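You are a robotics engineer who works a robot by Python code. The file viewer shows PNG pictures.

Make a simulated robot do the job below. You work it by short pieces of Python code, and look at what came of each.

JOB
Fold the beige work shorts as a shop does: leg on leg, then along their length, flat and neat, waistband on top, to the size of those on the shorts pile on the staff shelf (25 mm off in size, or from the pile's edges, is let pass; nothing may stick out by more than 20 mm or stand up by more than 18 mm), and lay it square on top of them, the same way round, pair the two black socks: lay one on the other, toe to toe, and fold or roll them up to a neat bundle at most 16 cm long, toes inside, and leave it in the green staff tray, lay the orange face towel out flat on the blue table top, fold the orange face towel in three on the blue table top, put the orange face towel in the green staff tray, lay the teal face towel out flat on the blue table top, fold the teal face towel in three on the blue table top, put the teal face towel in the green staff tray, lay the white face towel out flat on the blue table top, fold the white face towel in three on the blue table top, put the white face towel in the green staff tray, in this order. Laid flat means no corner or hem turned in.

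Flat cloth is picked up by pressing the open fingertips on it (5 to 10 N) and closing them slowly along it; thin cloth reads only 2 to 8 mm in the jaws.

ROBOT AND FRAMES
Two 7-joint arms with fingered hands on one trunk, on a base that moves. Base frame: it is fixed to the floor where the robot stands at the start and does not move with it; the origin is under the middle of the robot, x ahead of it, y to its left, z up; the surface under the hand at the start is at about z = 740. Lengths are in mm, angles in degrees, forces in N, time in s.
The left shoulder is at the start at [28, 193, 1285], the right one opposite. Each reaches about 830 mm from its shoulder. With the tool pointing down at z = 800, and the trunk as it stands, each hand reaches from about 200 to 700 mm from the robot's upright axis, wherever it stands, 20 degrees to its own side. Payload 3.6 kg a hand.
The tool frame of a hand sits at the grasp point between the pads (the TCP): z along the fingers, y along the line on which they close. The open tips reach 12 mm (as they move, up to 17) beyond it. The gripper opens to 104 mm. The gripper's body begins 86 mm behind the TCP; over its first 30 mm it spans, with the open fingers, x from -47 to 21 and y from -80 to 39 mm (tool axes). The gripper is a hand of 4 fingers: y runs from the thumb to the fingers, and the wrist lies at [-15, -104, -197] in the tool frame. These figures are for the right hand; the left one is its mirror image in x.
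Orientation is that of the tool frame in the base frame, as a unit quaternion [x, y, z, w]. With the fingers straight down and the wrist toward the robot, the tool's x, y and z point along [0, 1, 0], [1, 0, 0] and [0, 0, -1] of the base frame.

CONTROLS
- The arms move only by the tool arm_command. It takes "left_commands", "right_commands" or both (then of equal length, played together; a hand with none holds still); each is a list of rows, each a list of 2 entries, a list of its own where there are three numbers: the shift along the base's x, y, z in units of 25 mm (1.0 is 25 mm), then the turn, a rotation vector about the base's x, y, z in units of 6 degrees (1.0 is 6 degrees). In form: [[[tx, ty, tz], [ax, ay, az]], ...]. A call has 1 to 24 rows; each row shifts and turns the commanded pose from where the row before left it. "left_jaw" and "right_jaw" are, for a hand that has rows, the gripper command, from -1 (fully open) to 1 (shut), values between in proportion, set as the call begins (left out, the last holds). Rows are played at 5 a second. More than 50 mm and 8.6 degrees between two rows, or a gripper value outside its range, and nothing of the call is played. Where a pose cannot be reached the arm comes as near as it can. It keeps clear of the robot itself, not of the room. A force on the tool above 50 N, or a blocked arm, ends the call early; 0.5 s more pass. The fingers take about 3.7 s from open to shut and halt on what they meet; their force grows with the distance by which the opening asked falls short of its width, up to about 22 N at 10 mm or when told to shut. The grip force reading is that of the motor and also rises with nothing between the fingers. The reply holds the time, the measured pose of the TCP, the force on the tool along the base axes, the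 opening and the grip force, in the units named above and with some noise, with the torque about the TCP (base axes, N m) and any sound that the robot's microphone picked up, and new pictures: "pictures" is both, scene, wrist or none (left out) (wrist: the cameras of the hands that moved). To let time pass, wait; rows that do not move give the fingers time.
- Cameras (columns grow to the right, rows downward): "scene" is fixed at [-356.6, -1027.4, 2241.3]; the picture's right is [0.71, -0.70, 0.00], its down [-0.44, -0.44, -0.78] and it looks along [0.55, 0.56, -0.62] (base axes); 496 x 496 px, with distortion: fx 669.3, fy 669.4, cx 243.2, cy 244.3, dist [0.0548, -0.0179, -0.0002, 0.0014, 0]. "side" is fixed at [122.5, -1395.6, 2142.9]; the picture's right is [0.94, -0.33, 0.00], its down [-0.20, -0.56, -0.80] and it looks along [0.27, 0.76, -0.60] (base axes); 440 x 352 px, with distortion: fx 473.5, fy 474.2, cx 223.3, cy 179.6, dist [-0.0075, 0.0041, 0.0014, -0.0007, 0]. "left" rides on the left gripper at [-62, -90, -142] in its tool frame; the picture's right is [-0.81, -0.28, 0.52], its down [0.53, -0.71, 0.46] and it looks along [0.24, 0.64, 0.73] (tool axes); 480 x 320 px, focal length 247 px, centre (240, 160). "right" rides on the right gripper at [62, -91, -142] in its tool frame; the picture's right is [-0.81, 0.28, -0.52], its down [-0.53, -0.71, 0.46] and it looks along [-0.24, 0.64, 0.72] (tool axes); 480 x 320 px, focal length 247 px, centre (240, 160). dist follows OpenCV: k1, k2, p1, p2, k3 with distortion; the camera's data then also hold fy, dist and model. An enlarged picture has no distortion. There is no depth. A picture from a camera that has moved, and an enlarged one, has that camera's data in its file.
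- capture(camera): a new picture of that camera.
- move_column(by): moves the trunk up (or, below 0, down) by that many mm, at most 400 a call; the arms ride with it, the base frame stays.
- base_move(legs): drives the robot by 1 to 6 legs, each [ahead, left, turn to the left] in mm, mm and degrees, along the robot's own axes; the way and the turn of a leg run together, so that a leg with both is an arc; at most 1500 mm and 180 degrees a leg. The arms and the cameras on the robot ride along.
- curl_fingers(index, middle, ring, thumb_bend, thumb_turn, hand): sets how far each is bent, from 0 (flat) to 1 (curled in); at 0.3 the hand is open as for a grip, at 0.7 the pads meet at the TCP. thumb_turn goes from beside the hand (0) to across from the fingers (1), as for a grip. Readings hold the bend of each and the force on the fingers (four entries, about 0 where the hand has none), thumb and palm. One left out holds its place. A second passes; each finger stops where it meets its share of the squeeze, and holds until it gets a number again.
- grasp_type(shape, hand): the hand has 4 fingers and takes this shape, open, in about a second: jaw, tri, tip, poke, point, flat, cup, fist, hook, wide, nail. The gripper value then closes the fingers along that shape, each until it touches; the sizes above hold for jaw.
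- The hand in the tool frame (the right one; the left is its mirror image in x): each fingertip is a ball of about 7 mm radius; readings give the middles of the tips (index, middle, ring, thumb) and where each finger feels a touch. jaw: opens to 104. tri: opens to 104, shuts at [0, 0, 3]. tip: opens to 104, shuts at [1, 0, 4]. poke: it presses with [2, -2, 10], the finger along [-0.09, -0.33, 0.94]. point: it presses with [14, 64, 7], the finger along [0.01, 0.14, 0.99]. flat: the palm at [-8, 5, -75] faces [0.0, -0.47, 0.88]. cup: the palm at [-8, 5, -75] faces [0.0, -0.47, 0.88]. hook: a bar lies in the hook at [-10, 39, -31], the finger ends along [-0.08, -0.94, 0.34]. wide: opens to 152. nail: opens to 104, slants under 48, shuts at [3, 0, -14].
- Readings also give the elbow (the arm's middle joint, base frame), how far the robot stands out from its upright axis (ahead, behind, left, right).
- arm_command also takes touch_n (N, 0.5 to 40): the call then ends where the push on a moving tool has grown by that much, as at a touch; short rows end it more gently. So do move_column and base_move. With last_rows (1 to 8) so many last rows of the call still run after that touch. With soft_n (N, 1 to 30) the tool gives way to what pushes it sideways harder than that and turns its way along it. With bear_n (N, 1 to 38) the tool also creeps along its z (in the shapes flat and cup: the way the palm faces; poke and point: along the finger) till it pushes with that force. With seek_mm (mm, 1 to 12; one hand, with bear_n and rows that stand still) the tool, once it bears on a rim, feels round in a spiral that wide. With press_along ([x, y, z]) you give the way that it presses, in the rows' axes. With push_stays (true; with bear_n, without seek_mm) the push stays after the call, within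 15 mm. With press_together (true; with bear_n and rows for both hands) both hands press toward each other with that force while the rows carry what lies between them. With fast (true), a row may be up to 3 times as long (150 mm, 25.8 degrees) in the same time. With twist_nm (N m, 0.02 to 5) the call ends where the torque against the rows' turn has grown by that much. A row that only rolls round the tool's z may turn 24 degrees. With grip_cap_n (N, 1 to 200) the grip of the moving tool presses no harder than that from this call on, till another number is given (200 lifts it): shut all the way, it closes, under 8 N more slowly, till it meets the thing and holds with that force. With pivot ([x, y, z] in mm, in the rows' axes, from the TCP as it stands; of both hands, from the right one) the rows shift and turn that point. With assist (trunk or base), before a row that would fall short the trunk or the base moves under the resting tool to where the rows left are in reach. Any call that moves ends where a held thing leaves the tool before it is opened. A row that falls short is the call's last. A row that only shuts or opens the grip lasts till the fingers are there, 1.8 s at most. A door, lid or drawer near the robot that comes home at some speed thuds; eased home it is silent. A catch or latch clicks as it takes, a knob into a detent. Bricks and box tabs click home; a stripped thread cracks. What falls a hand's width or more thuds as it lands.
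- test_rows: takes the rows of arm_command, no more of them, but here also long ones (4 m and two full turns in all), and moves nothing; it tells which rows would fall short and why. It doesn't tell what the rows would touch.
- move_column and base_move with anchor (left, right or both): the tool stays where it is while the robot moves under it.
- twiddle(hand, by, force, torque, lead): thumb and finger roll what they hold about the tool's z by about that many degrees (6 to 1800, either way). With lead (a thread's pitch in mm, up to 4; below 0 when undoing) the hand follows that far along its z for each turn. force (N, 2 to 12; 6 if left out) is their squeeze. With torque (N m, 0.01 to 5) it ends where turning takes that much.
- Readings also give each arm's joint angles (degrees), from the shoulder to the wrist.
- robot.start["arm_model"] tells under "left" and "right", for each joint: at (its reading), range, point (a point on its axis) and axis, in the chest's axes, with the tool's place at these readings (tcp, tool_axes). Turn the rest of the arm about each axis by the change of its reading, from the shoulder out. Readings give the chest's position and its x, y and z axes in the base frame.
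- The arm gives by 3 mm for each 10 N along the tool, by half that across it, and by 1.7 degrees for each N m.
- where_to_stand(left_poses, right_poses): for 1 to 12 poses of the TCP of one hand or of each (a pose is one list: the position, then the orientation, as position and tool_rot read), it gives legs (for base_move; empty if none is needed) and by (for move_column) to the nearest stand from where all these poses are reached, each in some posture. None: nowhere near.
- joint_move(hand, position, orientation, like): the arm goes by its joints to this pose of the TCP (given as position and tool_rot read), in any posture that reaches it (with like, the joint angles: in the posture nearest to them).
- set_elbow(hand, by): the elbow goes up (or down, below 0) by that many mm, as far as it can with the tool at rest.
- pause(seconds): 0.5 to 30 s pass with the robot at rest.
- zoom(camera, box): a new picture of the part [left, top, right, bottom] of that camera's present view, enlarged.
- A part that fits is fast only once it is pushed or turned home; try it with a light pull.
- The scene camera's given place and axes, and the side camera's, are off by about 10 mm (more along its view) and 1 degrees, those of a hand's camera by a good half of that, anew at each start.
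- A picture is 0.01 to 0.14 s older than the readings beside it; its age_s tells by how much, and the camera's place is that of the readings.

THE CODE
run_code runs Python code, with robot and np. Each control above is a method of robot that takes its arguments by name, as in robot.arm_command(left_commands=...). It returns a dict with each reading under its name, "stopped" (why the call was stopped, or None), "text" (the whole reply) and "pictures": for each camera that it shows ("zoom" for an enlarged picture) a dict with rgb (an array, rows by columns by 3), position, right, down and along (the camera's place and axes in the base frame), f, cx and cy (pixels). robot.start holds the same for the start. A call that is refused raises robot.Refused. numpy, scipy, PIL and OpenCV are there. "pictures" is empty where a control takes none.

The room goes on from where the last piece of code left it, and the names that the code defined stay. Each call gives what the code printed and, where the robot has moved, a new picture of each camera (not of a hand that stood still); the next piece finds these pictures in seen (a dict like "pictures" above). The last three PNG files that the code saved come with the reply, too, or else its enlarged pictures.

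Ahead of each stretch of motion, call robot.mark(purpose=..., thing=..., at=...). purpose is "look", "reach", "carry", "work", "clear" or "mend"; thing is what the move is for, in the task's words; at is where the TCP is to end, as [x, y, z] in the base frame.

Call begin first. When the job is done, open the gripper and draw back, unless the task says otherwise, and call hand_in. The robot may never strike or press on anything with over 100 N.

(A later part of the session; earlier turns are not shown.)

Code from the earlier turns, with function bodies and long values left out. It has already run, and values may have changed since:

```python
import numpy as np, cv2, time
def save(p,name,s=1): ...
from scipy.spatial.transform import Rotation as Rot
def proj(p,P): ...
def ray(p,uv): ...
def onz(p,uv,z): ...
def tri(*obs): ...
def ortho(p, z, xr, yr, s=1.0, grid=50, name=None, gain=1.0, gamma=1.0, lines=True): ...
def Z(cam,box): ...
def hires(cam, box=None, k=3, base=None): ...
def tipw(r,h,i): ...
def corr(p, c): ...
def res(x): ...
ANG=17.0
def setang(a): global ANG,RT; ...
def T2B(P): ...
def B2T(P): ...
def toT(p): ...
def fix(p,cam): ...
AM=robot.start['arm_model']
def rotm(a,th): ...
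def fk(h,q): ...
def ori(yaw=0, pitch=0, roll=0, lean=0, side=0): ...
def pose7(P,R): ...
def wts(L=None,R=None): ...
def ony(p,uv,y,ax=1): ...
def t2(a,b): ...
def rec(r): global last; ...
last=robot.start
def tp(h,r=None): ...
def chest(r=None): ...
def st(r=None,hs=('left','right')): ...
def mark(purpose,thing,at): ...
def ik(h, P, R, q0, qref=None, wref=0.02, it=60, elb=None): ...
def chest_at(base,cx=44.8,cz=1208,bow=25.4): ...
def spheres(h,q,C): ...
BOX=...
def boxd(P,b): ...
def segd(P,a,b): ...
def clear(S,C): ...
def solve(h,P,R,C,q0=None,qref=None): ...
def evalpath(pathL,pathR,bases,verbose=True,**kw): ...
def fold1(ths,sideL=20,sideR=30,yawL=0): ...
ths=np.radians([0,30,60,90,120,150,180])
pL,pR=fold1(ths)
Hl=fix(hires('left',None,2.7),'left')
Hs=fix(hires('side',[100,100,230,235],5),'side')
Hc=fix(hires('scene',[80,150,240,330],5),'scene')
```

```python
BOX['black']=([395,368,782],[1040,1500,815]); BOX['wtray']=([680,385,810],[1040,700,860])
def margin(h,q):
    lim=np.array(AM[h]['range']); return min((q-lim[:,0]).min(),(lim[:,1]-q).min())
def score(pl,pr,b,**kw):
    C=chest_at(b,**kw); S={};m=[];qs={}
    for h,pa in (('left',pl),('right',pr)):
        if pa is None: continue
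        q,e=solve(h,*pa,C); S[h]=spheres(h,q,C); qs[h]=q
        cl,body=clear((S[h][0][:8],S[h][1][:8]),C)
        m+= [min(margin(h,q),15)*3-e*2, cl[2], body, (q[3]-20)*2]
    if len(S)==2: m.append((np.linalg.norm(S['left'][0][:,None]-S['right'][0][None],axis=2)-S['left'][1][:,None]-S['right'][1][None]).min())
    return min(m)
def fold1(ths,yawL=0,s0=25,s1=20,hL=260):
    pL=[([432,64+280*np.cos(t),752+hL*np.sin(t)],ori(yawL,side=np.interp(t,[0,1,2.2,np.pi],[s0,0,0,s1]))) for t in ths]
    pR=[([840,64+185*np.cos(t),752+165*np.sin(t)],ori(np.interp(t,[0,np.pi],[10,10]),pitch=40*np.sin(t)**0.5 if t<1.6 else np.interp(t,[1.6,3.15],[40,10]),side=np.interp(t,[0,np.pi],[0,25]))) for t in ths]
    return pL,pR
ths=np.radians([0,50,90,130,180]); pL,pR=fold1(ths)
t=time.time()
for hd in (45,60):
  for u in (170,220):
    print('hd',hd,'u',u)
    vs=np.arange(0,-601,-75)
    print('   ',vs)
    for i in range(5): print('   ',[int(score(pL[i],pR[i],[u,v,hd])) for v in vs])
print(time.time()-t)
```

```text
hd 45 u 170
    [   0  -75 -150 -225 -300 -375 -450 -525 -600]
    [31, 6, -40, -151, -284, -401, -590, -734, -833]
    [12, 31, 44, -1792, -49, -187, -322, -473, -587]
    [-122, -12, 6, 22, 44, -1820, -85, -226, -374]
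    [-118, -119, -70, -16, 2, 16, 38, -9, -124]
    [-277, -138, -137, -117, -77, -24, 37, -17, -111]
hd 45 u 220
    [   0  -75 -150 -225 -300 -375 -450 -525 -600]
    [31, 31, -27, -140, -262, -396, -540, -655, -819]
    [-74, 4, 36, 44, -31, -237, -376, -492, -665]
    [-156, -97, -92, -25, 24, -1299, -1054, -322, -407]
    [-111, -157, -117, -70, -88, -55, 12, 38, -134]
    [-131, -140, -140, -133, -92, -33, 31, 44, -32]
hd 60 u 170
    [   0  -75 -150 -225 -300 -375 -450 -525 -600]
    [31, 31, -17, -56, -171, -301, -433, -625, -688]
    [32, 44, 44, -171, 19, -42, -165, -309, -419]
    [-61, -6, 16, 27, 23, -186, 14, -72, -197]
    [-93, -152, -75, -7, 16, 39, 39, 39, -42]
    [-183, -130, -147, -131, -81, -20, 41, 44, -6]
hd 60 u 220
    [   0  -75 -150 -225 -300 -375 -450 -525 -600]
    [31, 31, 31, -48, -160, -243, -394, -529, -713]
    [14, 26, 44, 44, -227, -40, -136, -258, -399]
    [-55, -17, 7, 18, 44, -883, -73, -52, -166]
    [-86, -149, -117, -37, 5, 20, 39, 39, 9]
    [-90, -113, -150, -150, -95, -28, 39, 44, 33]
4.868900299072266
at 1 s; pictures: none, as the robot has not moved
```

```python
def fold1(ths,yawL=(0,0),s0=22,s1=15):
    ths=np.radians(ths)
    pL=[([472,63+277*np.cos(t),751+255*np.sin(t)],ori(np.interp(t,[0,1.2,2,np.pi],[0,15,15,0]),side=np.interp(t,[0,1,2.2,np.pi],[s0,5,5,s1]))) for t in ths]
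    pR=[([805-4*np.sin(t),63+185*np.cos(t),751+168*np.sin(t)],ori(0,pitch=np.interp(t,[0,0.7,2.4,3.15],[0,35,35,10]),side=np.interp(t,[0,np.pi],[0,25]))) for t in ths]
    return pL,pR
def pathscore(pL,pR,b,**kw):
    C=chest_at(b,**kw); q={'left':None,'right':None}; out=[]
    for i in range(len(pL or pR)):
        m=[];S={}
        for h,pa in (('left',pL),('right',pR)):
            if not pa: continue
            q[h],e=solve(h,*pa[i],C,q[h]); S[h]=spheres(h,q[h],C)
            cl,body=clear((S[h][0][:8],S[h][1][:8]),C)
            m+=[min(margin(h,q[h]),15)*3-e*2, cl[2]+10, body, (q[h][3]-20)*2]
        if len(S)==2: m.append((np.linalg.norm(S['left'][0][:,None]-S['right'][0][None],axis=2)-S['left'][1][:,None]-S['right'][1][None]).min())
        out.append(int(min(m)))
    return out
A1=fold1([0,30,60,80,95]); A2=fold1([180,150,120,100,85])
for hd in (45,55,65):
    for u in (150,190,230):
        print(hd,u,[(v,pathscore(*A1,[u,v,hd])) for v in (-80,-140,-200)])
for hd in (45,55,65):
    for u in (150,190,230):
        print(hd,u,[(v,pathscore(*A2,[u,v,hd])) for v in (-390,-440,-490)])
```

```text
45 150 [(-80, [-13, 44, 8, -50, -91]), (-140, [-43, -1186, -1192, -1117, -1099]), (-200, [-134, -27, -1108, -1078, -1035])]
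45 190 [(-80, [40, 44, 0, -74, -99]), (-140, [0, 44, 25, -38, -74]), (-200, [-82, 11, 44, 0, -43])]
45 230 [(-80, [40, 36, -5, -44, -25]), (-140, [-9, 37, 15, -29, -36]), (-200, [-43, 31, 35, 2, -33])]
55 150 [(-80, [40, 44, 19, -36, -100]), (-140, [-29, -834, -797, -1067, -1262]), (-200, [-65, -1552, -2234, -1732, -1565])]
55 190 [(-80, [40, 44, 10, -58, -109]), (-140, [26, 44, 30, -34, -64]), (-200, [-14, 44, 44, 8, -46])]
55 230 [(-80, [40, 44, 5, -67, -37]), (-140, [40, 44, 29, -24, -48]), (-200, [2, 44, 44, 6, -29])]
65 150 [(-80, [40, 44, 26, -8, -131]), (-140, [36, 44, 43, 11, -18]), (-200, [0, 44, 44, 25, 8])]
65 190 [(-80, [40, 44, 21, -59, -126]), (-140, [40, 44, 39, -9, -61]), (-200, [-17, 44, 44, 17, -21])]
65 230 [(-80, [40, 44, 15, -98, -112]), (-140, [40, 44, 35, -15, -83]), (-200, [34, 44, 44, 14, -23])]
45 150 [(-390, [0, -34, 17, 36, 0]), (-440, [34, -13, 28, -4, -75]), (-490, [42, 1, 0, -74, -157])]
45 190 [(-390, [-7, -30, 13, 37, 1]), (-440, [27, -9, 29, 3, -54]), (-490, [41, 6, 17, -75, -154])]
45 230 [(-390, [-5, -22, 7, 30, 21]), (-440, [22, -5, 22, 22, -55]), (-490, [27, 11, 26, -64, -149])]
55 150 [(-390, [-13, -45, 18, 36, 37]), (-440, [13, -21, 27, 37, -21]), (-490, [41, -3, 29, -3, -77])]
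55 190 [(-390, [-18, -40, 20, 37, 44]), (-440, [8, -17, 29, 37, -4]), (-490, [37, 0, 29, -3, -50])]
55 230 [(-390, [-19, -30, 18, 37, 44]), (-440, [9, -11, 29, 37, 9]), (-490, [33, 6, 29, 10, -34])]
65 150 [(-390, [-23, -55, 13, 36, 44]), (-440, [-2, -32, 25, 37, 19]), (-490, [29, -11, 29, 20, -61])]
65 190 [(-390, [-26, -51, 18, 36, 44]), (-440, [-5, -28, 29, 37, 43]), (-490, [25, -6, 29, 37, 5])]
65 230 [(-390, [-27, -40, 23, 37, 44]), (-440, [-6, -22, 29, 37, 44]), (-490, [25, 0, 29, 37, -4])]
at 1 s; pictures: none, as the robot has not moved
```

```python
def basepose(r=None):
    b=(r or last)['robot x, y, heading']; p=B2T([b[0],b[1],0]); return np.array([p[0],p[1],b[2]-ANG])
def relocate(P,R,bfrom,bto):
    # pose given for stand bfrom -> same robot-relative pose at stand bto
    D=Rot.from_euler('z',bto[2]-bfrom[2],degrees=True)
    return D.apply(np.array(P,float)-[bfrom[0],bfrom[1],0])+[bto[0],bto[1],0], D*R
B1=[185,-165,65]
preL=([441,300,890],ori(0,side=20)); preR=([690,215,860],ori(0,pitch=20))
C=chest(); tg={}
for h,pre in (('right',preR),('left',preL)):
    P,R=relocate(*pre,B1,basepose()); q,e=solve(h,P,R,C); tg[h]=(P,R,q); print(h,P,q,e)
    q0=np.array(last[h+'_joint angles'])
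    for t in np.linspace(0,1,7):
        qq=q0+(q-q0)*t; p=C[0]+C[1]@fk(h,qq)[0]; print('   ',p,clear(spheres(h,qq,C),C))
```

```text
right [ 444.1 -450.6  860. ] [ 45.8  -8.8   2.6  93.6 -58.3 -81.6  54.7] 0.2265236306999293
    [ 361.3 -263.4 1210.6] (('tray', 9, 315), 56)
    [ 454.3 -240.5 1231.4] (('tray', 9, 249), 67)
    [ 527.8 -239.7 1243.6] (('tray', 9, 203), 99)
    [ 579.1 -278.6 1222.3] (('tray', 9, 155), 142)
    [ 595.2 -348.5 1143.9] (('tray', 9, 108), 146)
    [ 554.2 -417.  1010.7] (('shelf', 9, 143), 149)
    [ 444.  -450.6  860. ] (('table', 9, 130), 119)
left [ 494.5 -192.3  890. ] [ 63.9  13.2 -46.4 101.9  29.9 -76.6 -17.5] 0.16900769870172794
    [ 316.    40.1 1224.2] (('tray', 9, 357), -38)
    [ 414.9  111.3 1236.1] (('shelf', 9, 284), 83)
    [ 492.1  176.5 1179. ] (('shelf', 9, 189), 193)
    [ 542.7  180.9 1072. ] (('shelf', 9, 106), 204)
    [562.1 104.5 962.7] (('shelf', 8, 96), 202)
    [546.3 -32.6 895.3] (('shelf', 8, 141), 191)
    [ 494.5 -192.3  890. ] (('table', 9, 156), 161)
at 1 s; pictures: none, as the robot has not moved
```

```python
def jmove(h,P,R,q=None):
    a=pose7(P,R); kw={} if q is None else {'like':[float(x) for x in q]}
    return rec(robot.joint_move(hand=h,position=a[:3],orientation=a[3:],**kw))
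def leg_to(b,arc=True):
    c=basepose(); d=Rot.from_euler('z',-c[2],degrees=True).apply([b[0]-c[0],b[1]-c[1],0])[:2]; th=np.radians(b[2]-c[2])
    if arc and abs(th)>1e-3:
        V=np.array([[np.sin(th),-(1-np.cos(th))],[1-np.cos(th),np.sin(th)]])/th; d=np.linalg.solve(V,d)
    return [float(d[0]),float(d[1]),float(np.degrees(th))]
mark('reach','beige work shorts',[835,248,752])
r=jmove('right',*tg['right']); print(r['stopped'])
mark('reach','beige work shorts',[441,340,752])
r=jmove('left',*tg['left']); st()
if r['stopped'] is None:
    lg=leg_to(B1); print(lg)
    r=rec(robot.base_move(legs=[lg])); st(); print(r['text'][-400:])
```

```text
None
t 8.8 stopped None | base [-1.  -1.8] -17.2 chest [  43.2  -13.1 1208.5] bow 25.4 [-431.0, 105.0]
  left [ 494.2 -192.5  889.9] y [0.14, -0.99, 0.0] z [0.34, 0.05, -0.94] F [0.3 0.2 0.2] w 103.9 gf 0.1 ff [0.0, 0.0, 0.0, 0.0, 0.0, 0.0] 
     el [330.2 153.1 971. ] q [63.9, 13.2, -46.5, 101.9, 30.1, -76.6, -17.4]
  right [ 444.1 -450.3  859.9] y [0.13, -0.93, 0.34] z [0.04, -0.34, -0.94] F [0.2 1.1 0.5] w 103.7 gf 0.0 ff [0.1, 0.0, 0.1, 0.0, 0.0, 0.1] 
     el [ 129.  -299.8  929. ] q [48.9, 12.1, -19.5, 93.6, -38.1, -98.8, 69.7]
[113.37655122858604, -245.03338358402053, 82.2]
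t 12.8 stopped None | base [ 185.8 -160.5] 65.6 chest [ 205.3 -121.2 1208.5] bow 25.3 [-431.0, 105.0]
  left [441.9 302.7 890.1] y [1.0, 0.0, -0.0] z [-0.0, 0.34, -0.94] F [0.1 0.3 0.1] w 103.9 gf 0.1 ff [0.1, 0.0, 0.0, 0.0, 0.0, 0.1] 
     el [ 77.6 185.4 971. ] q [63.9, 13.2, -46.5, 101.9, 30.1, -76.6, -17.5]
  right [691.3 219.3 860.3] y [0.94, 0.01, 0.34] z [0.34, -0.0, -0.94] F [-1.1  0.   0.8] w 103.7 gf 0.1 ff [0.1, 0.0, 0.0, 0.0, 0.0, 0.1] 
     el [500.7 -72.6 929. ] q [48.9, 12.1, -19.5, 93.6, -38.1, -98.8, 69.7]
.4], [0.4, -58.6, 2.4]]
right_joint angles: [48.9, 12.1, -19.5, 93.6, -38.1, -98.8, 69.7]
right_elbow: [500.0, 77.0, 929.0]
trunk travel left (down, up): [-431.0, 105.0]
robot x, y, heading: [224.6, -99.2, 82.6]
stands out: [600.0, 260.0, 310.0, 370.0]
chest position: [231.8, -55.9, 1208.5]
chest axes: [[0.1182, 0.896, -0.428], [-0.9914, 0.1307, -0.0003], [0.0557, 0.4243, 0.9038]]
cut short: leg 1
at 13 s; pictures: scene, right, left, side
```

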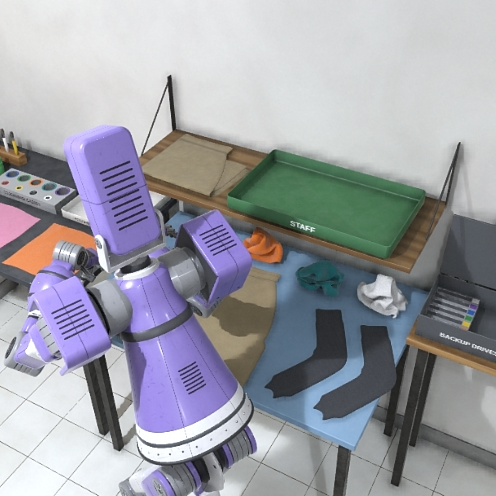

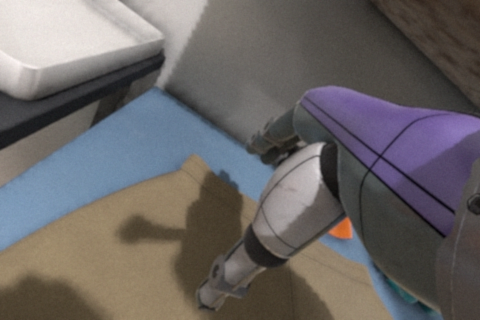

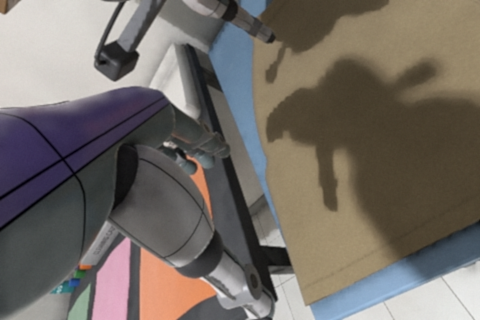

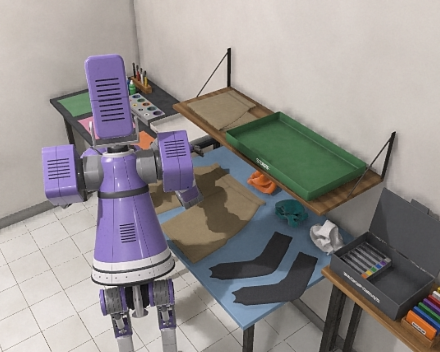

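```python
print([k for k in last.keys() if k not in robot.start], last['text'][:200])
Hl=fix(hires('left',None,2),'left'); Hr=fix(hires('right',None,2),'right')
save(Hl,'a.png')
a=ortho(Hl,742,(340,700),(150,450),2,grid=25,gamma=0.7); b=ortho(Hr,742,(640,1000),(100,400),2,grid=25,gamma=0.7)
save(np.hstack([a,b]),'b.png')
save(Hr,'c.png')
```

```text
['cut short'] t: 12.8
left_position: [334.1, 418.7, 890.1]
left_tool_rot: [0.584, 0.793, 0.102, -0.139]
left_force: [0.0, 0.3, 0.1]
left_ft_torque: [-0.05, 0.0, -0.01]
left_grip_width: 103.9
left_grip_force: 0.1
le
at 13 s; pictures: a.png, b.png, c.png
```

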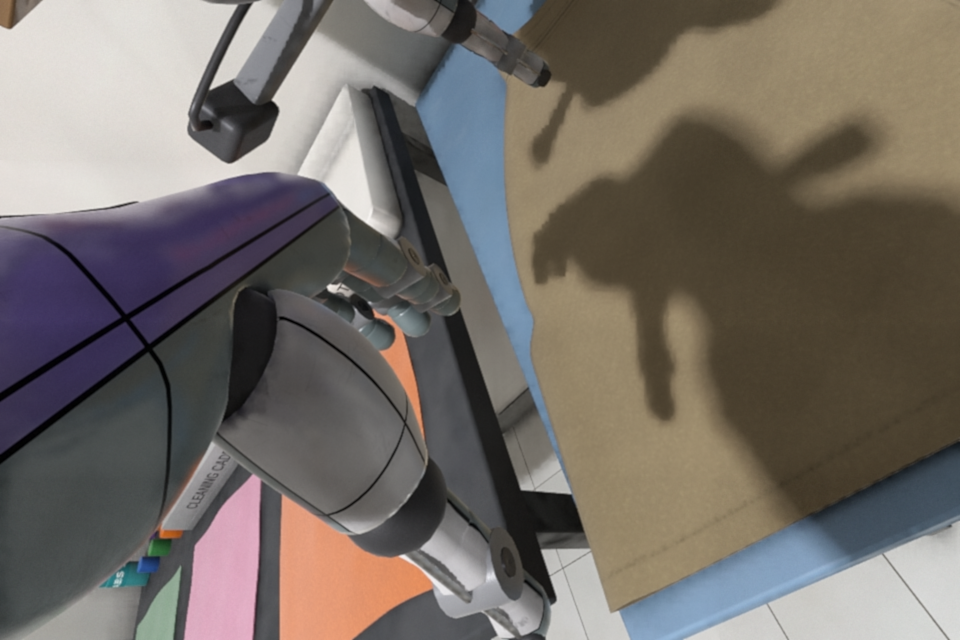

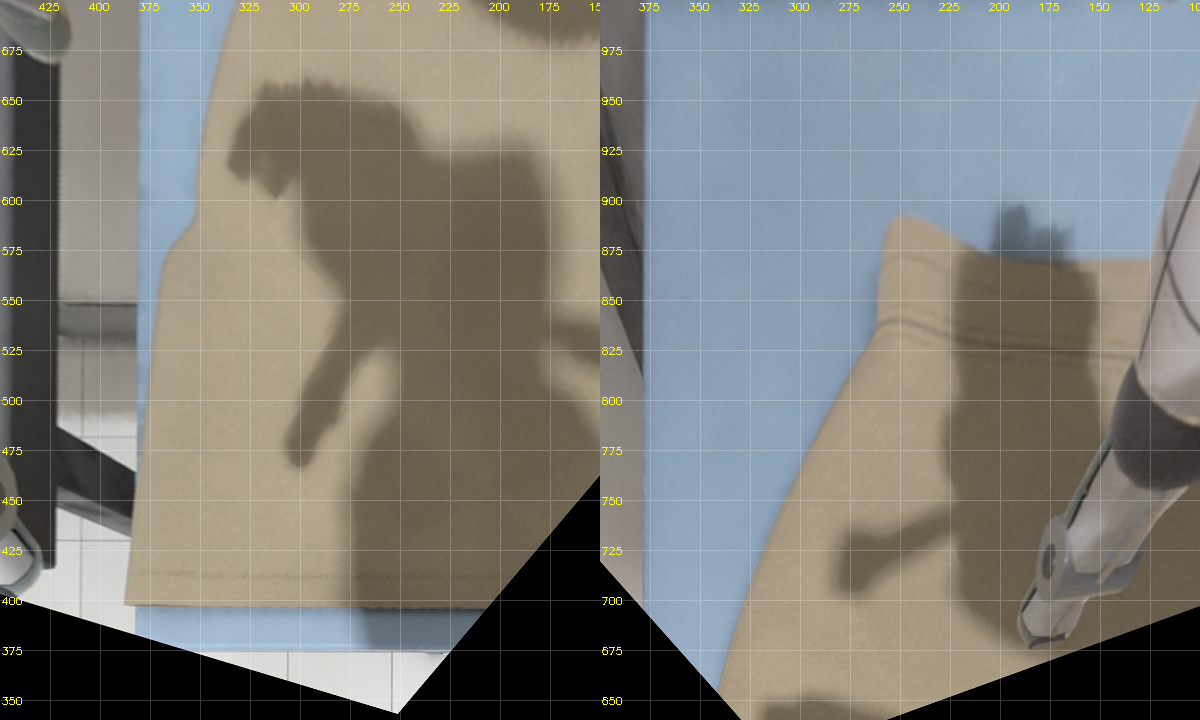

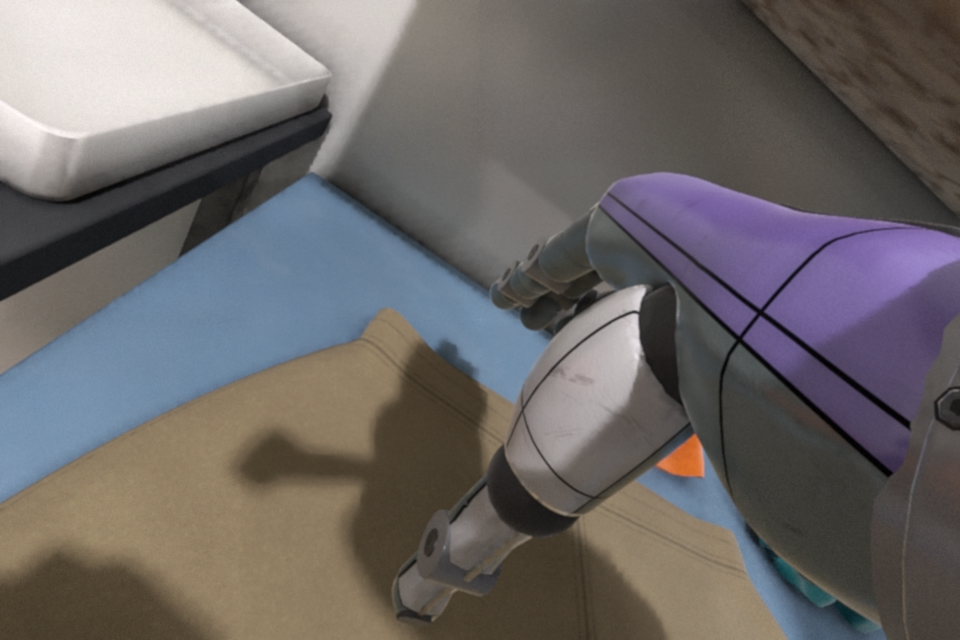

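```python
from scipy.spatial.transform import Slerp
def jaw(w): return float(np.clip(1-w/52.,-1,1))
def mkrows(L=None,R=None,step=35,astep=7.5,start=None):
    W={h:w for h,w in (('left',L),('right',R)) if w}
    cur={h:(start[h] if start and h in start else tp(h)) for h in W}
    n=len(next(iter(W.values()))); assert all(len(w)==n for w in W.values())
    seq={h:[cur[h]] for h in W}
    for h in W:
        for P,Q in W[h]:
            seq[h].append((np.array(P,float) if P is not None else seq[h][-1][0], Q if Q is not None else seq[h][-1][1]))
    steps=np.broadcast_to(step,n)
    d=np.array([max(max(np.linalg.norm(seq[h][i+1][0]-seq[h][i][0])/steps[i],np.degrees((seq[h][i+1][1]*seq[h][i][1].inv()).magnitude())/astep) for h in W) for i in range(n)])+1e-6
    T=np.r_[0,np.cumsum(d)]; N=max(1,int(np.ceil(T[-1]-1e-3))); ts=np.clip(np.linspace(0,T[-1],N+1),0,T[-1])
    rows={};poses={}
    for h in W:
        P=np.stack([np.interp(ts,T,[s[0][k] for s in seq[h]]) for k in range(3)],1)
        Q=Slerp(T,Rot.concatenate([s[1] for s in seq[h]]))(ts)
        rows[h]=[[(T2B(P[i+1]-P[i])/25).tolist(),(np.degrees(T2B((Q[i+1]*Q[i].inv()).as_rotvec()))/6).tolist()] for i in range(N)]
        poses[h]=[(P[i+1],Q[i+1]) for i in range(N)]
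    return rows,poses
ZR=[[0,0,0],[0,0,0]]
def notes(r):
    return [l for l in r['text'].split('\n') if l.split(':')[0] not in robot.start]
def test(L=None,R=None,**k):
    rows,poses=mkrows(L,R,**k); N=len(next(iter(rows.values())))
    if N>24: rows,poses=mkrows(L,R,step=35*N/22,astep=7.5*N/22)
    r=robot.test_rows(**{h+'_commands':v for h,v in rows.items()}); print('test',N,r['text']); return r
def model(L=None,R=None,**k):
    rows,poses=mkrows(L,R,**k); C=chest(); out={}
    for h in poses:
        q=np.array(last[h+'_joint angles']); w=[]
        for i,(P,Q) in enumerate(poses[h]):
            q,e=solve(h,P,Q,C,q,q); cl,b=clear(spheres(h,q,C),C); w.append((cl[2],cl[0],cl[1],i,b,round(e),round(margin(h,q))))
        print('model',h,'env',min(w)[:4],'body',min(x[4] for x in w),'err',max(x[5] for x in w),'jm',min(x[6] for x in w),'q',np.round(q).tolist())
def go(L=None,R=None,wl=None,wr=None,step=35,astep=7.5,hold=0,show=True,start=None,**kw):
    rows,poses=mkrows(L,R,step,astep,start)
    rows={h:v+[ZR]*hold for h,v in rows.items()}
    N=len(next(iter(rows.values()))); nc=int(np.ceil(N/24)); cuts=np.linspace(0,N,nc+1).round().astype(int)
    for a,b in zip(cuts[:-1],cuts[1:]):
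        k={h+'_commands':v[a:b] for h,v in rows.items()}
        if wl is not None: k['left_jaw']=jaw(wl)
        if wr is not None: k['right_jaw']=jaw(wr)
        r=rec(robot.arm_command(**k,**kw))
        nt=notes(r)
        if nt: print(nt)
        if r['stopped'] or any('out of reach' in l for l in nt): break
    if show: st(hs=list(rows))
    return r
def shot(cam,k=2,box=None):
    return fix(hires(cam,box,k),cam)
print(Hl['position'])
for z in (780,790,800,810): print(z,onz(Hl,(500,420),z),onz(Hl,(478,440),z))
L=[([443,318,820],ori(0,side=20)),([443,333,776],ori(0,side=20)),([443,345,764],ori(0,side=20))]
R=[([780,235,815],ori(0,pitch=10)),([822,244,778],ori(0)),([832,246,766],ori(0))]
test(L,R);model(L,R)
```

```text
[ 356.7  195.9 1000.6]
780 [515.6 385.6 780. ] [515.6 410.1 780. ]
790 [508.4 377.  790. ] [508.4 400.4 790. ]
800 [501.2 368.4 800. ] [501.2 390.7 800. ]
810 [494.  359.8 810. ] [494. 381. 810.]
test 5 every row is in reach
left fingertips at the last pose, as now bent (base frame): [[381.0, 473.0, 759.0], [376.0, 488.0, 764.0], [373.0, 503.0, 773.0], [266.0, 443.0, 762.0]]
right fingertips at the last pose, as now bent (base frame): [[778.0, 501.0, 763.0], [784.0, 485.0, 762.0], [789.0, 469.0, 766.0], [668.0, 462.0, 764.0]]
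model left env (-6, 'black', 9, 4) body 163 err 0 jm 35 q [60.0, 12.0, -49.0, 79.0, 31.0, -53.0, -29.0]
model right env (18, 'shelf', 4, 4) body 159 err 0 jm 21 q [72.0, 16.0, -7.0, 38.0, -17.0, -67.0, 65.0]
at 13 s; pictures: scene, side
```

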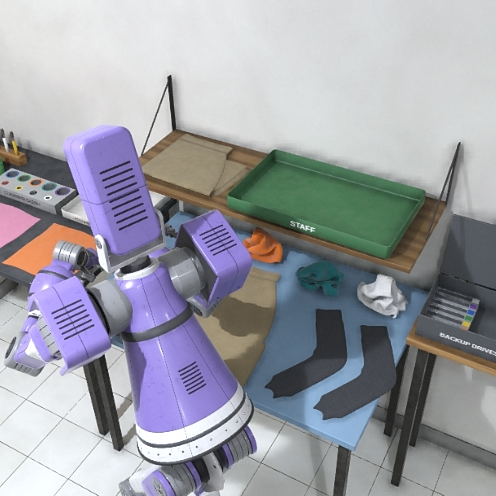

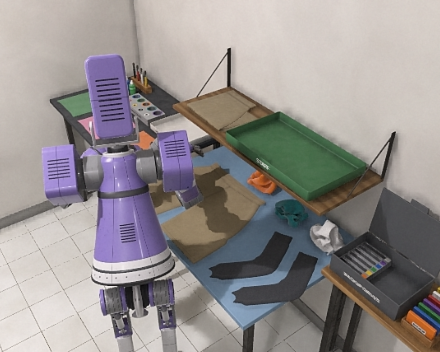

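```python
BOX['black']=([398,381,782],[1040,1500,812]); BOX['wtray']=([700,395,810],[1040,700,860])
def nowclear():
    C=chest()
    for h in ('left','right'):
        S=spheres(h,last[h+'_joint angles'],C); print('  clear',h,clear((S[0][:8],S[1][:8]),C))
go([([443,318,820],ori(0,side=20)),([443,330,783],ori(0,side=20))],[([770,235,815],ori(0,pitch=10)),([808,242,785],ori(0,pitch=3))],wl=62,wr=62,step=25)
nowclear(); print(last['left_fingertips'],last['right_fingertips'])
```

```text
["left joints allow a turn about the tool's z of: [90.0, -90.0]", "right joints allow a turn about the tool's z of: [20.0, -100.0]"]
t 14.4 stopped None | base [ 186.  -160.5] 65.6 chest [ 205.9 -121.  1208.5] bow 25.4 [-431.0, 105.0]
  left [443.  329.9 782.2] y [1.0, 0.0, -0.0] z [-0.0, 0.34, -0.94] F [-0.4  0.   0.4] w 61.6 gf 0.0 ff [0.0, 0.0, 0.1, 0.1, 0.0, 0.0] 
     el [ 72.4 165.  953. ] q [58.9, 12.7, -48.7, 84.9, 29.0, -57.8, -25.2]
  right [808.3 242.4 784.9] y [1.0, -0.0, 0.06] z [0.06, -0.0, -1.0] F [-0.4  0.3  0.4] w 61.8 gf 0.0 ff [0.0, 0.0, 0.0, 0.0, 0.0, 0.1] 
     el [550.4 -22.9 985. ] q [64.7, 15.6, -6.9, 54.9, -19.5, -75.6, 65.5]
  clear left (('black', 7, 68), 165)
  clear right (('shelf', 4, 38), 166)
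[[-5.7, 38.2, 3.8], [11.2, 37.8, 3.8], [26.8, 39.4, -0.3], [0.4, -37.9, 2.8]] [[5.5, 38.7, 4.4], [-10.9, 37.9, 3.5], [-27.1, 38.6, 0.3], [-0.1, -37.9, 2.9]]
at 14 s; pictures: scene, right, left, side
```

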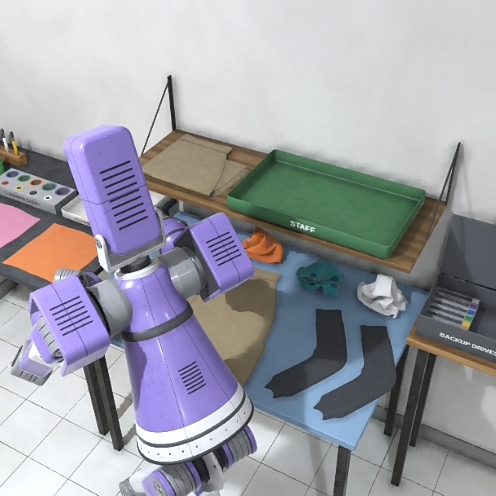

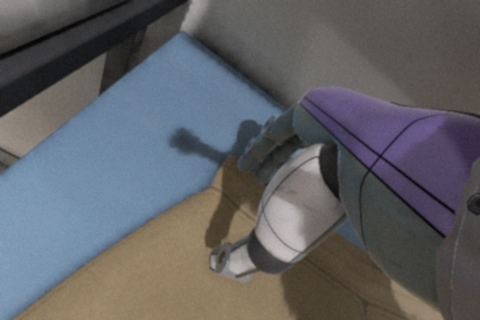

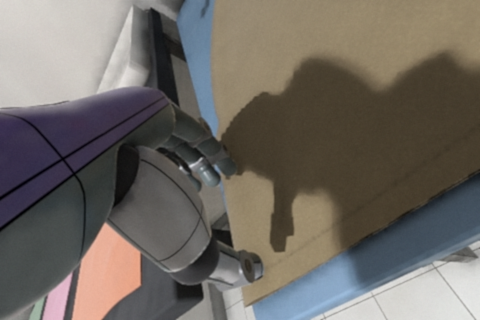

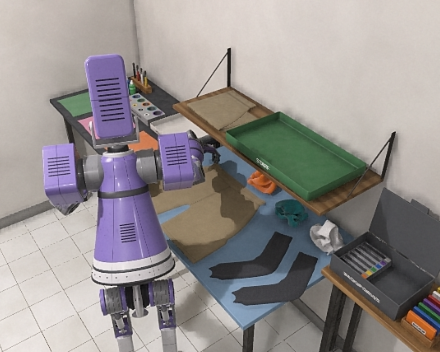

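```python
go([([443,345,763],ori(0,side=20))],[([829,246,765],ori(0))],step=12,show=False)
r=rec(robot.arm_command(left_commands=[ZR]*6,right_commands=[ZR]*6,bear_n=7,press_along=[0,0,-1])); print(notes(r)); st(); nowclear()
def tips(h): return np.array([B2T(tipw(last,h,i)) for i in range(4)])
print(tips('left'),tips('right'))
```

```text
["left joints allow a turn about the tool's z of: [70.0, -80.0]", "right joints allow a turn about the tool's z of: [10.0, -80.0]"]
['left_mean force: [-0.44, 0.23, 2.56]', 'right_mean force: [-0.01, -0.16, 1.87]', "left joints allow a turn about the tool's z of: [70.0, -80.0]", "right joints allow a turn about the tool's z of: [0.0, -80.0]"]
t 17.0 stopped None | base [ 186.  -160.5] 65.6 chest [ 205.  -121.7 1208.7] bow 25.3 [-431.0, 105.0]
  left [443.9 344.9 754.1] y [1.0, -0.0, 0.01] z [0.01, 0.34, -0.94] F [-0.5  0.7  5.6] w 61.2 gf 0.0 ff [0.0, 0.1, 0.0, 0.2, 0.0, 0.0] 
     el [ 78.7 165.2 954. ] q [59.4, 11.7, -49.0, 76.8, 31.6, -51.1, -29.9]
  right [829.8 246.3 753. ] y [1.0, -0.0, 0.0] z [0.0, 0.01, -1.0] F [-0.4 -0.9  6.5] w 61.8 gf 0.0 ff [0.0, 0.0, 0.0, 0.0, 0.1, 0.0] 
     el [ 562.1    1.7 1017. ] q [72.7, 15.6, -6.5, 34.3, -18.4, -63.5, 66.8]
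  clear left (('black', 7, 37), 164)
  clear right (('shelf', 4, 26), 157)
[[480.9 341.4 748.9]
 [481.8 356.5 754.7]
 [483.3 369.8 763.9]
 [405.  346.1 749.9]] [[867.9 251.9 748.7]
 [868.2 235.9 750.3]
 [868.4 219.2 752.7]
 [791.1 246.3 749.8]]
at 17 s; pictures: scene, right, left, side
```

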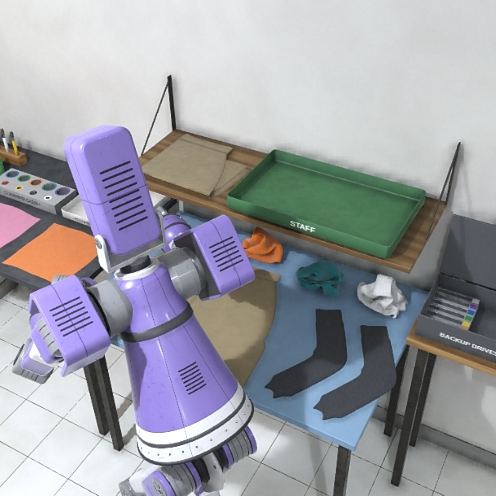

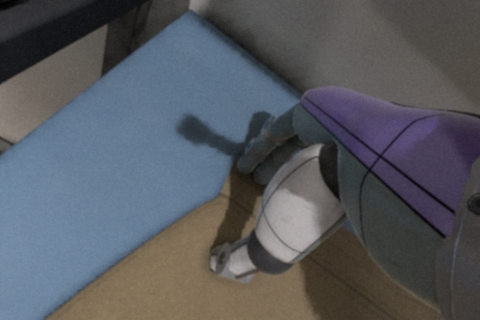

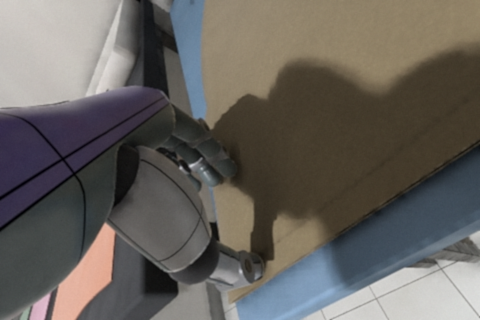

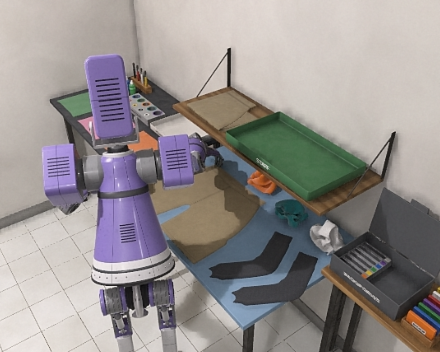

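```python
def rowT(d,a=(0,0,0)): return [(T2B(d)/25).tolist(),(T2B(a)/6).tolist()]
mark('work','beige work shorts',[470,345,754])
r=rec(robot.arm_command(left_commands=[rowT([2.6,0,0])]*11+[ZR]*3,right_commands=[rowT([-2.6,0,0])]*11+[ZR]*3,left_jaw=1,right_jaw=1,bear_n=7,press_along=[0,0,-1])); print(notes(r)); st()
print(tips('left'),tips('right'))
def handviews(k=2,name='a.png',hs=('left','right'),box=(100,80,380,300),gamma=0.7):
    ims=[(255*(Z(h,box)['rgb']/255.)**gamma).astype(np.uint8) for h in hs]
    save(np.hstack(ims),name,1.6)
handviews()
```

```text
['left_mean force: [0.69, 0.78, 7.7]', 'right_mean force: [1.09, -0.1, 8.41]', "left joints allow a turn about the tool's z of: [50.0, -70.0]", "right joints allow a turn about the tool's z of: [20.0, -90.0]"]
t 20.3 stopped None | base [ 185.9 -160.5] 65.6 chest [ 204.8 -121.8 1208.5] bow 25.3 [-431.0, 105.0]
  left [473.4 345.4 756.1] y [1.0, -0.01, 0.01] z [0.01, 0.34, -0.94] F [0.9 0.3 7.9] w 0.0 gf 22.1 ff [0.0, 0.0, 0.1, 0.1, 0.1, 0.0] 
     el [108.1 165.6 961. ] q [62.2, 6.8, -49.7, 70.4, 30.5, -50.1, -29.8]
  right [800.5 246.2 754.1] y [1.0, -0.0, -0.0] z [-0.0, 0.01, -1.0] F [-1.5  0.2  7.1] w 0.0 gf 22.3 ff [0.0, 0.0, 0.0, 0.0, 0.0, 0.0] 
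     el [547.6 -14.8 990. ] q [66.3, 14.4, -6.1, 46.8, -18.4, -70.4, 66.7]
[[478.3 340.2 748.7]
 [475.3 357.3 755.1]
 [473.8 371.2 764.6]
 [465.2 346.7 752.3]] [[807.3 249.4 748.7]
 [804.3 235.5 750. ]
 [800.5 218.1 753.8]
 [789.2 245.4 750.4]]
at 21 s; pictures: scene, right, left, side, a.png
```

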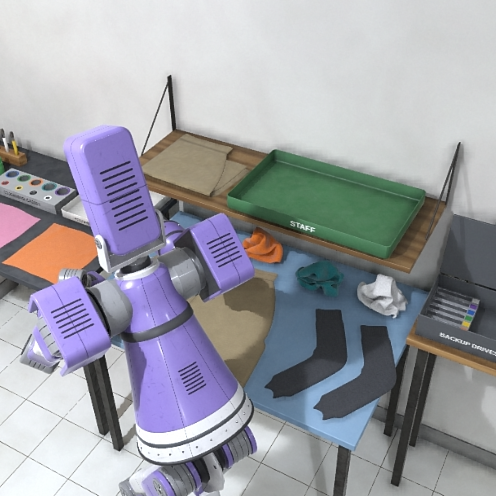

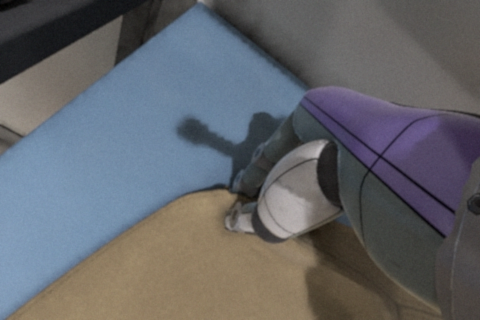

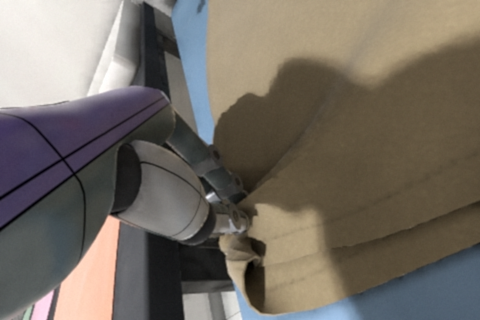

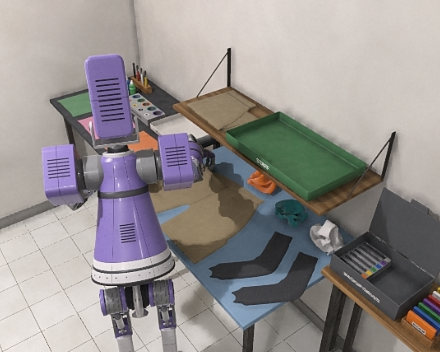

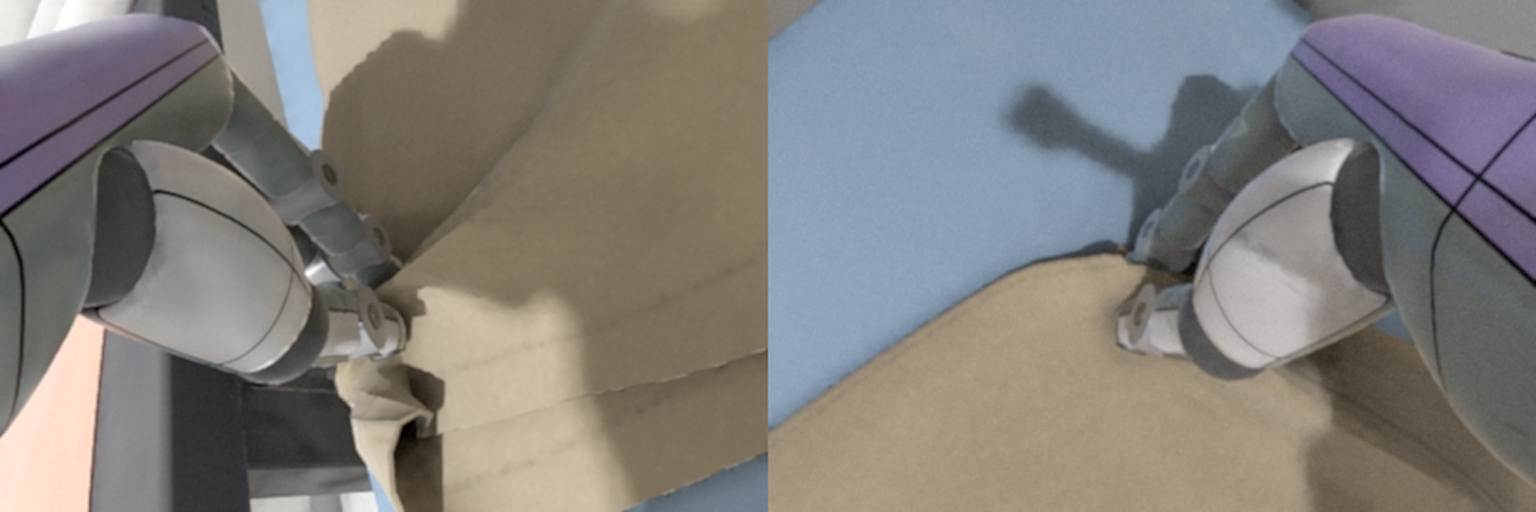

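```python
Hl=shot('left',3,[160,60,480,320]); Hr=shot('right',3,[0,100,420,320])
def gsave(p,name,g=0.7,s=1): save((255*(p['rgb']/255.)**g).astype(np.uint8),name,s)
gsave(Hl,'a.png'); gsave(Hr,'b.png')
a=ortho(Hl,743,(340,700),(150,450),2,grid=25,gamma=0.7); b=ortho(Hr,743,(640,1000),(60,400),2,grid=25,gamma=0.7)
save(np.hstack([a,b]),'c.png'); print(last['text'])
```

```text
t: 20.3
left_position: [351.7, 468.7, 756.1]
left_tool_rot: [0.587, 0.79, 0.106, -0.137]
left_force: [0.8, 0.6, 7.9]
left_mean force: [0.69, 0.78, 7.7]
left_ft_torque: [-0.07, -0.11, -0.04]
left_grip_width: 0.0
left_grip_force: 22.1
left_shape: jaw
left_bend: [0.69, 0.71, 0.72, 0.7, 1.0]
left_finger forces: [0.0, 0.0, 0.1, 0.1, 0.1, 0.0]
left_fingertips: [[-7.4, 4.9, 5.2], [10.9, 1.9, 5.0], [27.2, 0.4, 0.8], [-0.1, -8.2, 4.0]]
left_joint angles: [62.2, 6.8, -49.7, 70.4, 30.5, -50.1, -29.8]
left_elbow: [55.0, 190.0, 961.0]
right_position: [693.5, 469.5, 754.1]
right_tool_rot: [0.595, 0.804, 0.002, -0.004]
right_force: [-1.5, -0.2, 7.1]
right_mean force: [1.09, -0.1, 8.41]
right_ft_torque: [-0.03, 0.08, 0.01]
right_grip_width: 0.0
right_grip_force: 22.3
right_shape: jaw
right_bend: [0.68, 0.71, 0.72, 0.7, 1.0]
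right_finger forces: [0.0, 0.0, 0.0, 0.0, 0.0, 0.0]
right_fingertips: [[3.1, 6.8, 5.4], [-10.8, 3.8, 4.0], [-28.1, 0.0, 0.1], [-0.9, -11.3, 3.7]]
right_joint angles: [66.3, 14.4, -6.1, 46.8, -18.4, -70.4, 66.7]
right_elbow: [528.0, 146.0, 990.0]
left joints allow a turn about the tool's z of: [50.0, -70.0]
right joints allow a turn about the tool's z of: [20.0, -90.0]
trunk travel left (down, up): [-431.0, 105.0]
robot x, y, heading: [224.7, -99.1, 82.6]
stands out: [660.0, 260.0, 280.0, 440.0]
chest position: [231.5, -56.6, 1208.5]
chest axes: [[0.118, 0.8964, -0.4273], [-0.9915, 0.1304, -0.0004], [0.0553, 0.4237, 0.9041]]
at 21 s; pictures: a.png, b.png, c.png
```

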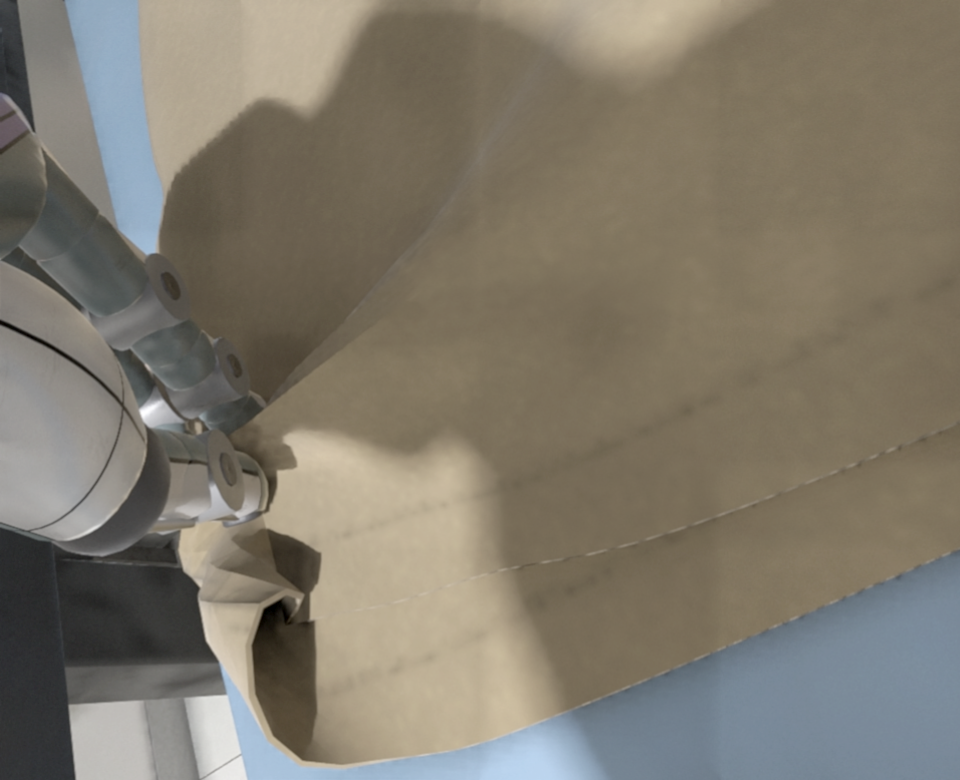

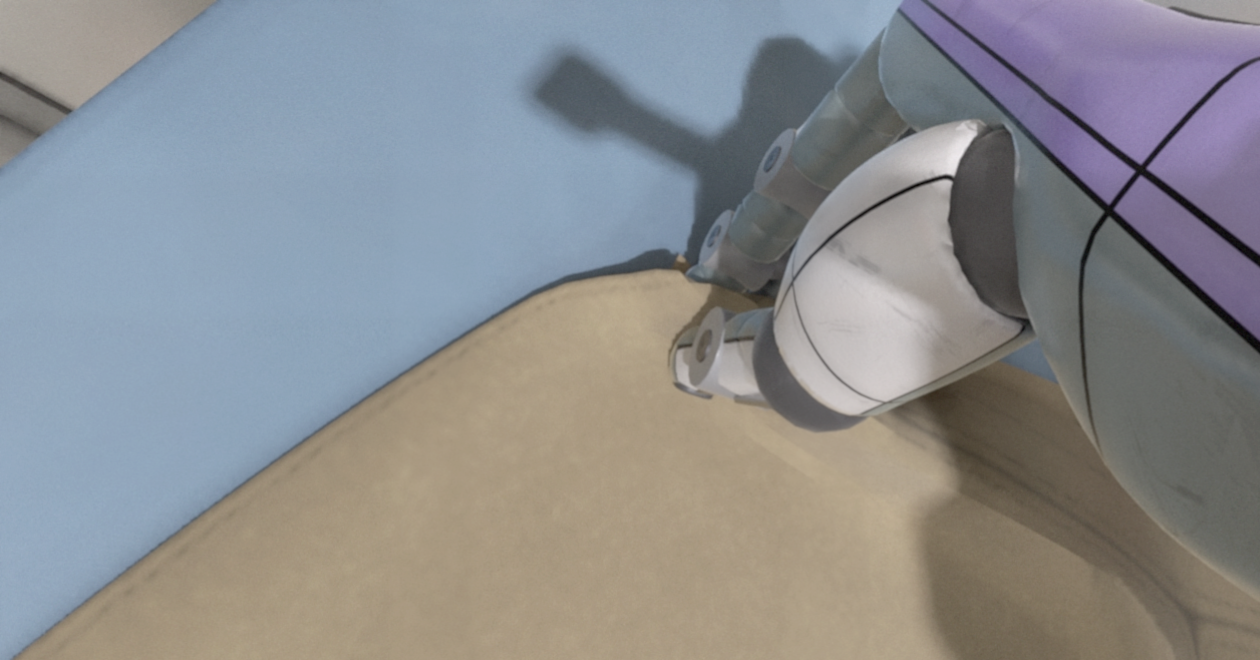

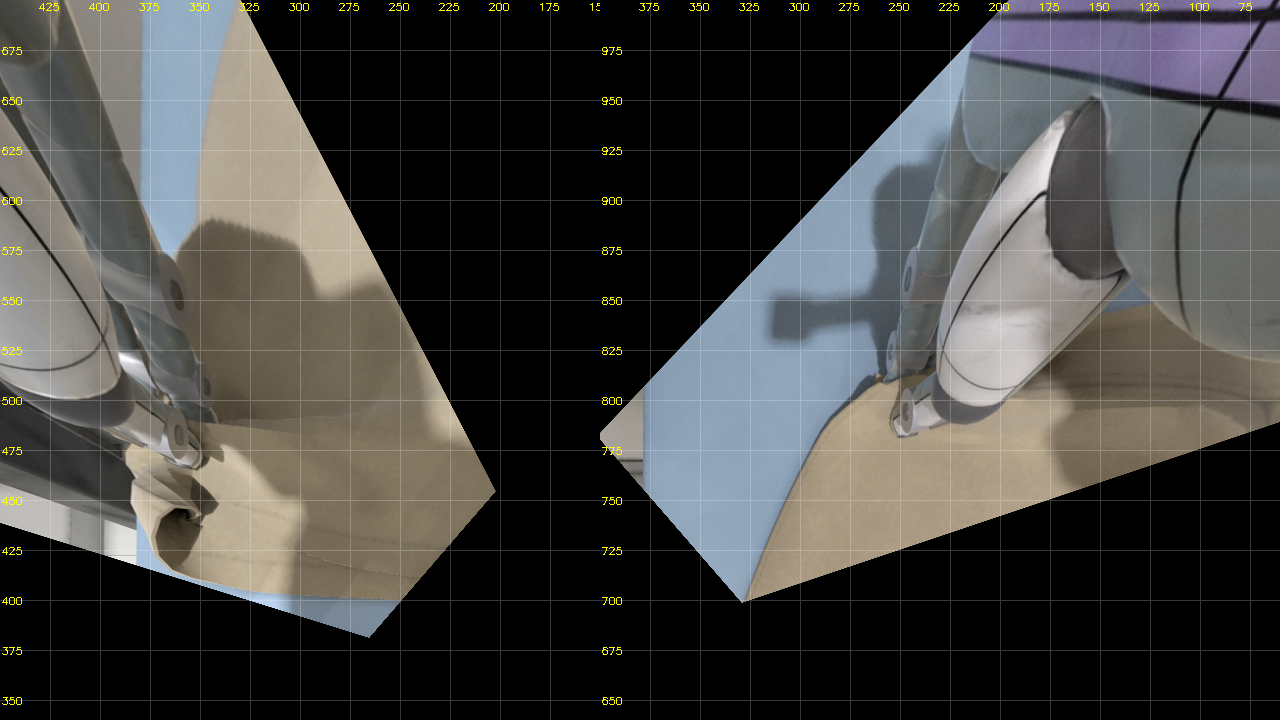

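```python
mark('work','beige work shorts',[473,75,1005])
go([([473,338,770],ori(0,side=20)),([473,328,805],ori(1,side=18))],[([800,244,765],ori(0,pitch=2)),([799,240,787],ori(0,pitch=9,side=1))],step=10)
handviews(box=(60,60,420,320))
```

```text
["left joints allow a turn about the tool's z of: [70.0, -80.0]", "right joints allow a turn about the tool's z of: [30.0, -120.0]"]
t 22.2 stopped None | base [ 186.  -160.5] 65.6 chest [ 205.8 -121.  1208.5] bow 25.4 [-431.0, 105.0]
  left [471.8 328.3 801.2] y [1.0, 0.02, -0.0] z [-0.01, 0.31, -0.95] F [-0.1  0.3  0.1] w 0.0 gf 22.5 ff [0.0, 0.1, 0.1, 0.0, 0.0, 0.1] 
     el [102.  169.6 963. ] q [62.4, 8.1, -48.3, 81.1, 29.2, -60.5, -23.9]
  right [798.8 238.9 784.1] y [0.99, -0.01, 0.15] z [0.15, 0.01, -0.99] F [-0.9 -0.  -0.1] w 0.0 gf 22.0 ff [0.2, 0.0, 0.0, 0.0, 0.0, 0.0] 
     el [538.5 -38.1 967. ] q [59.9, 14.8, -8.6, 61.3, -25.1, -76.0, 69.9]
at 22 s; pictures: scene, right, left, side, a.png
```

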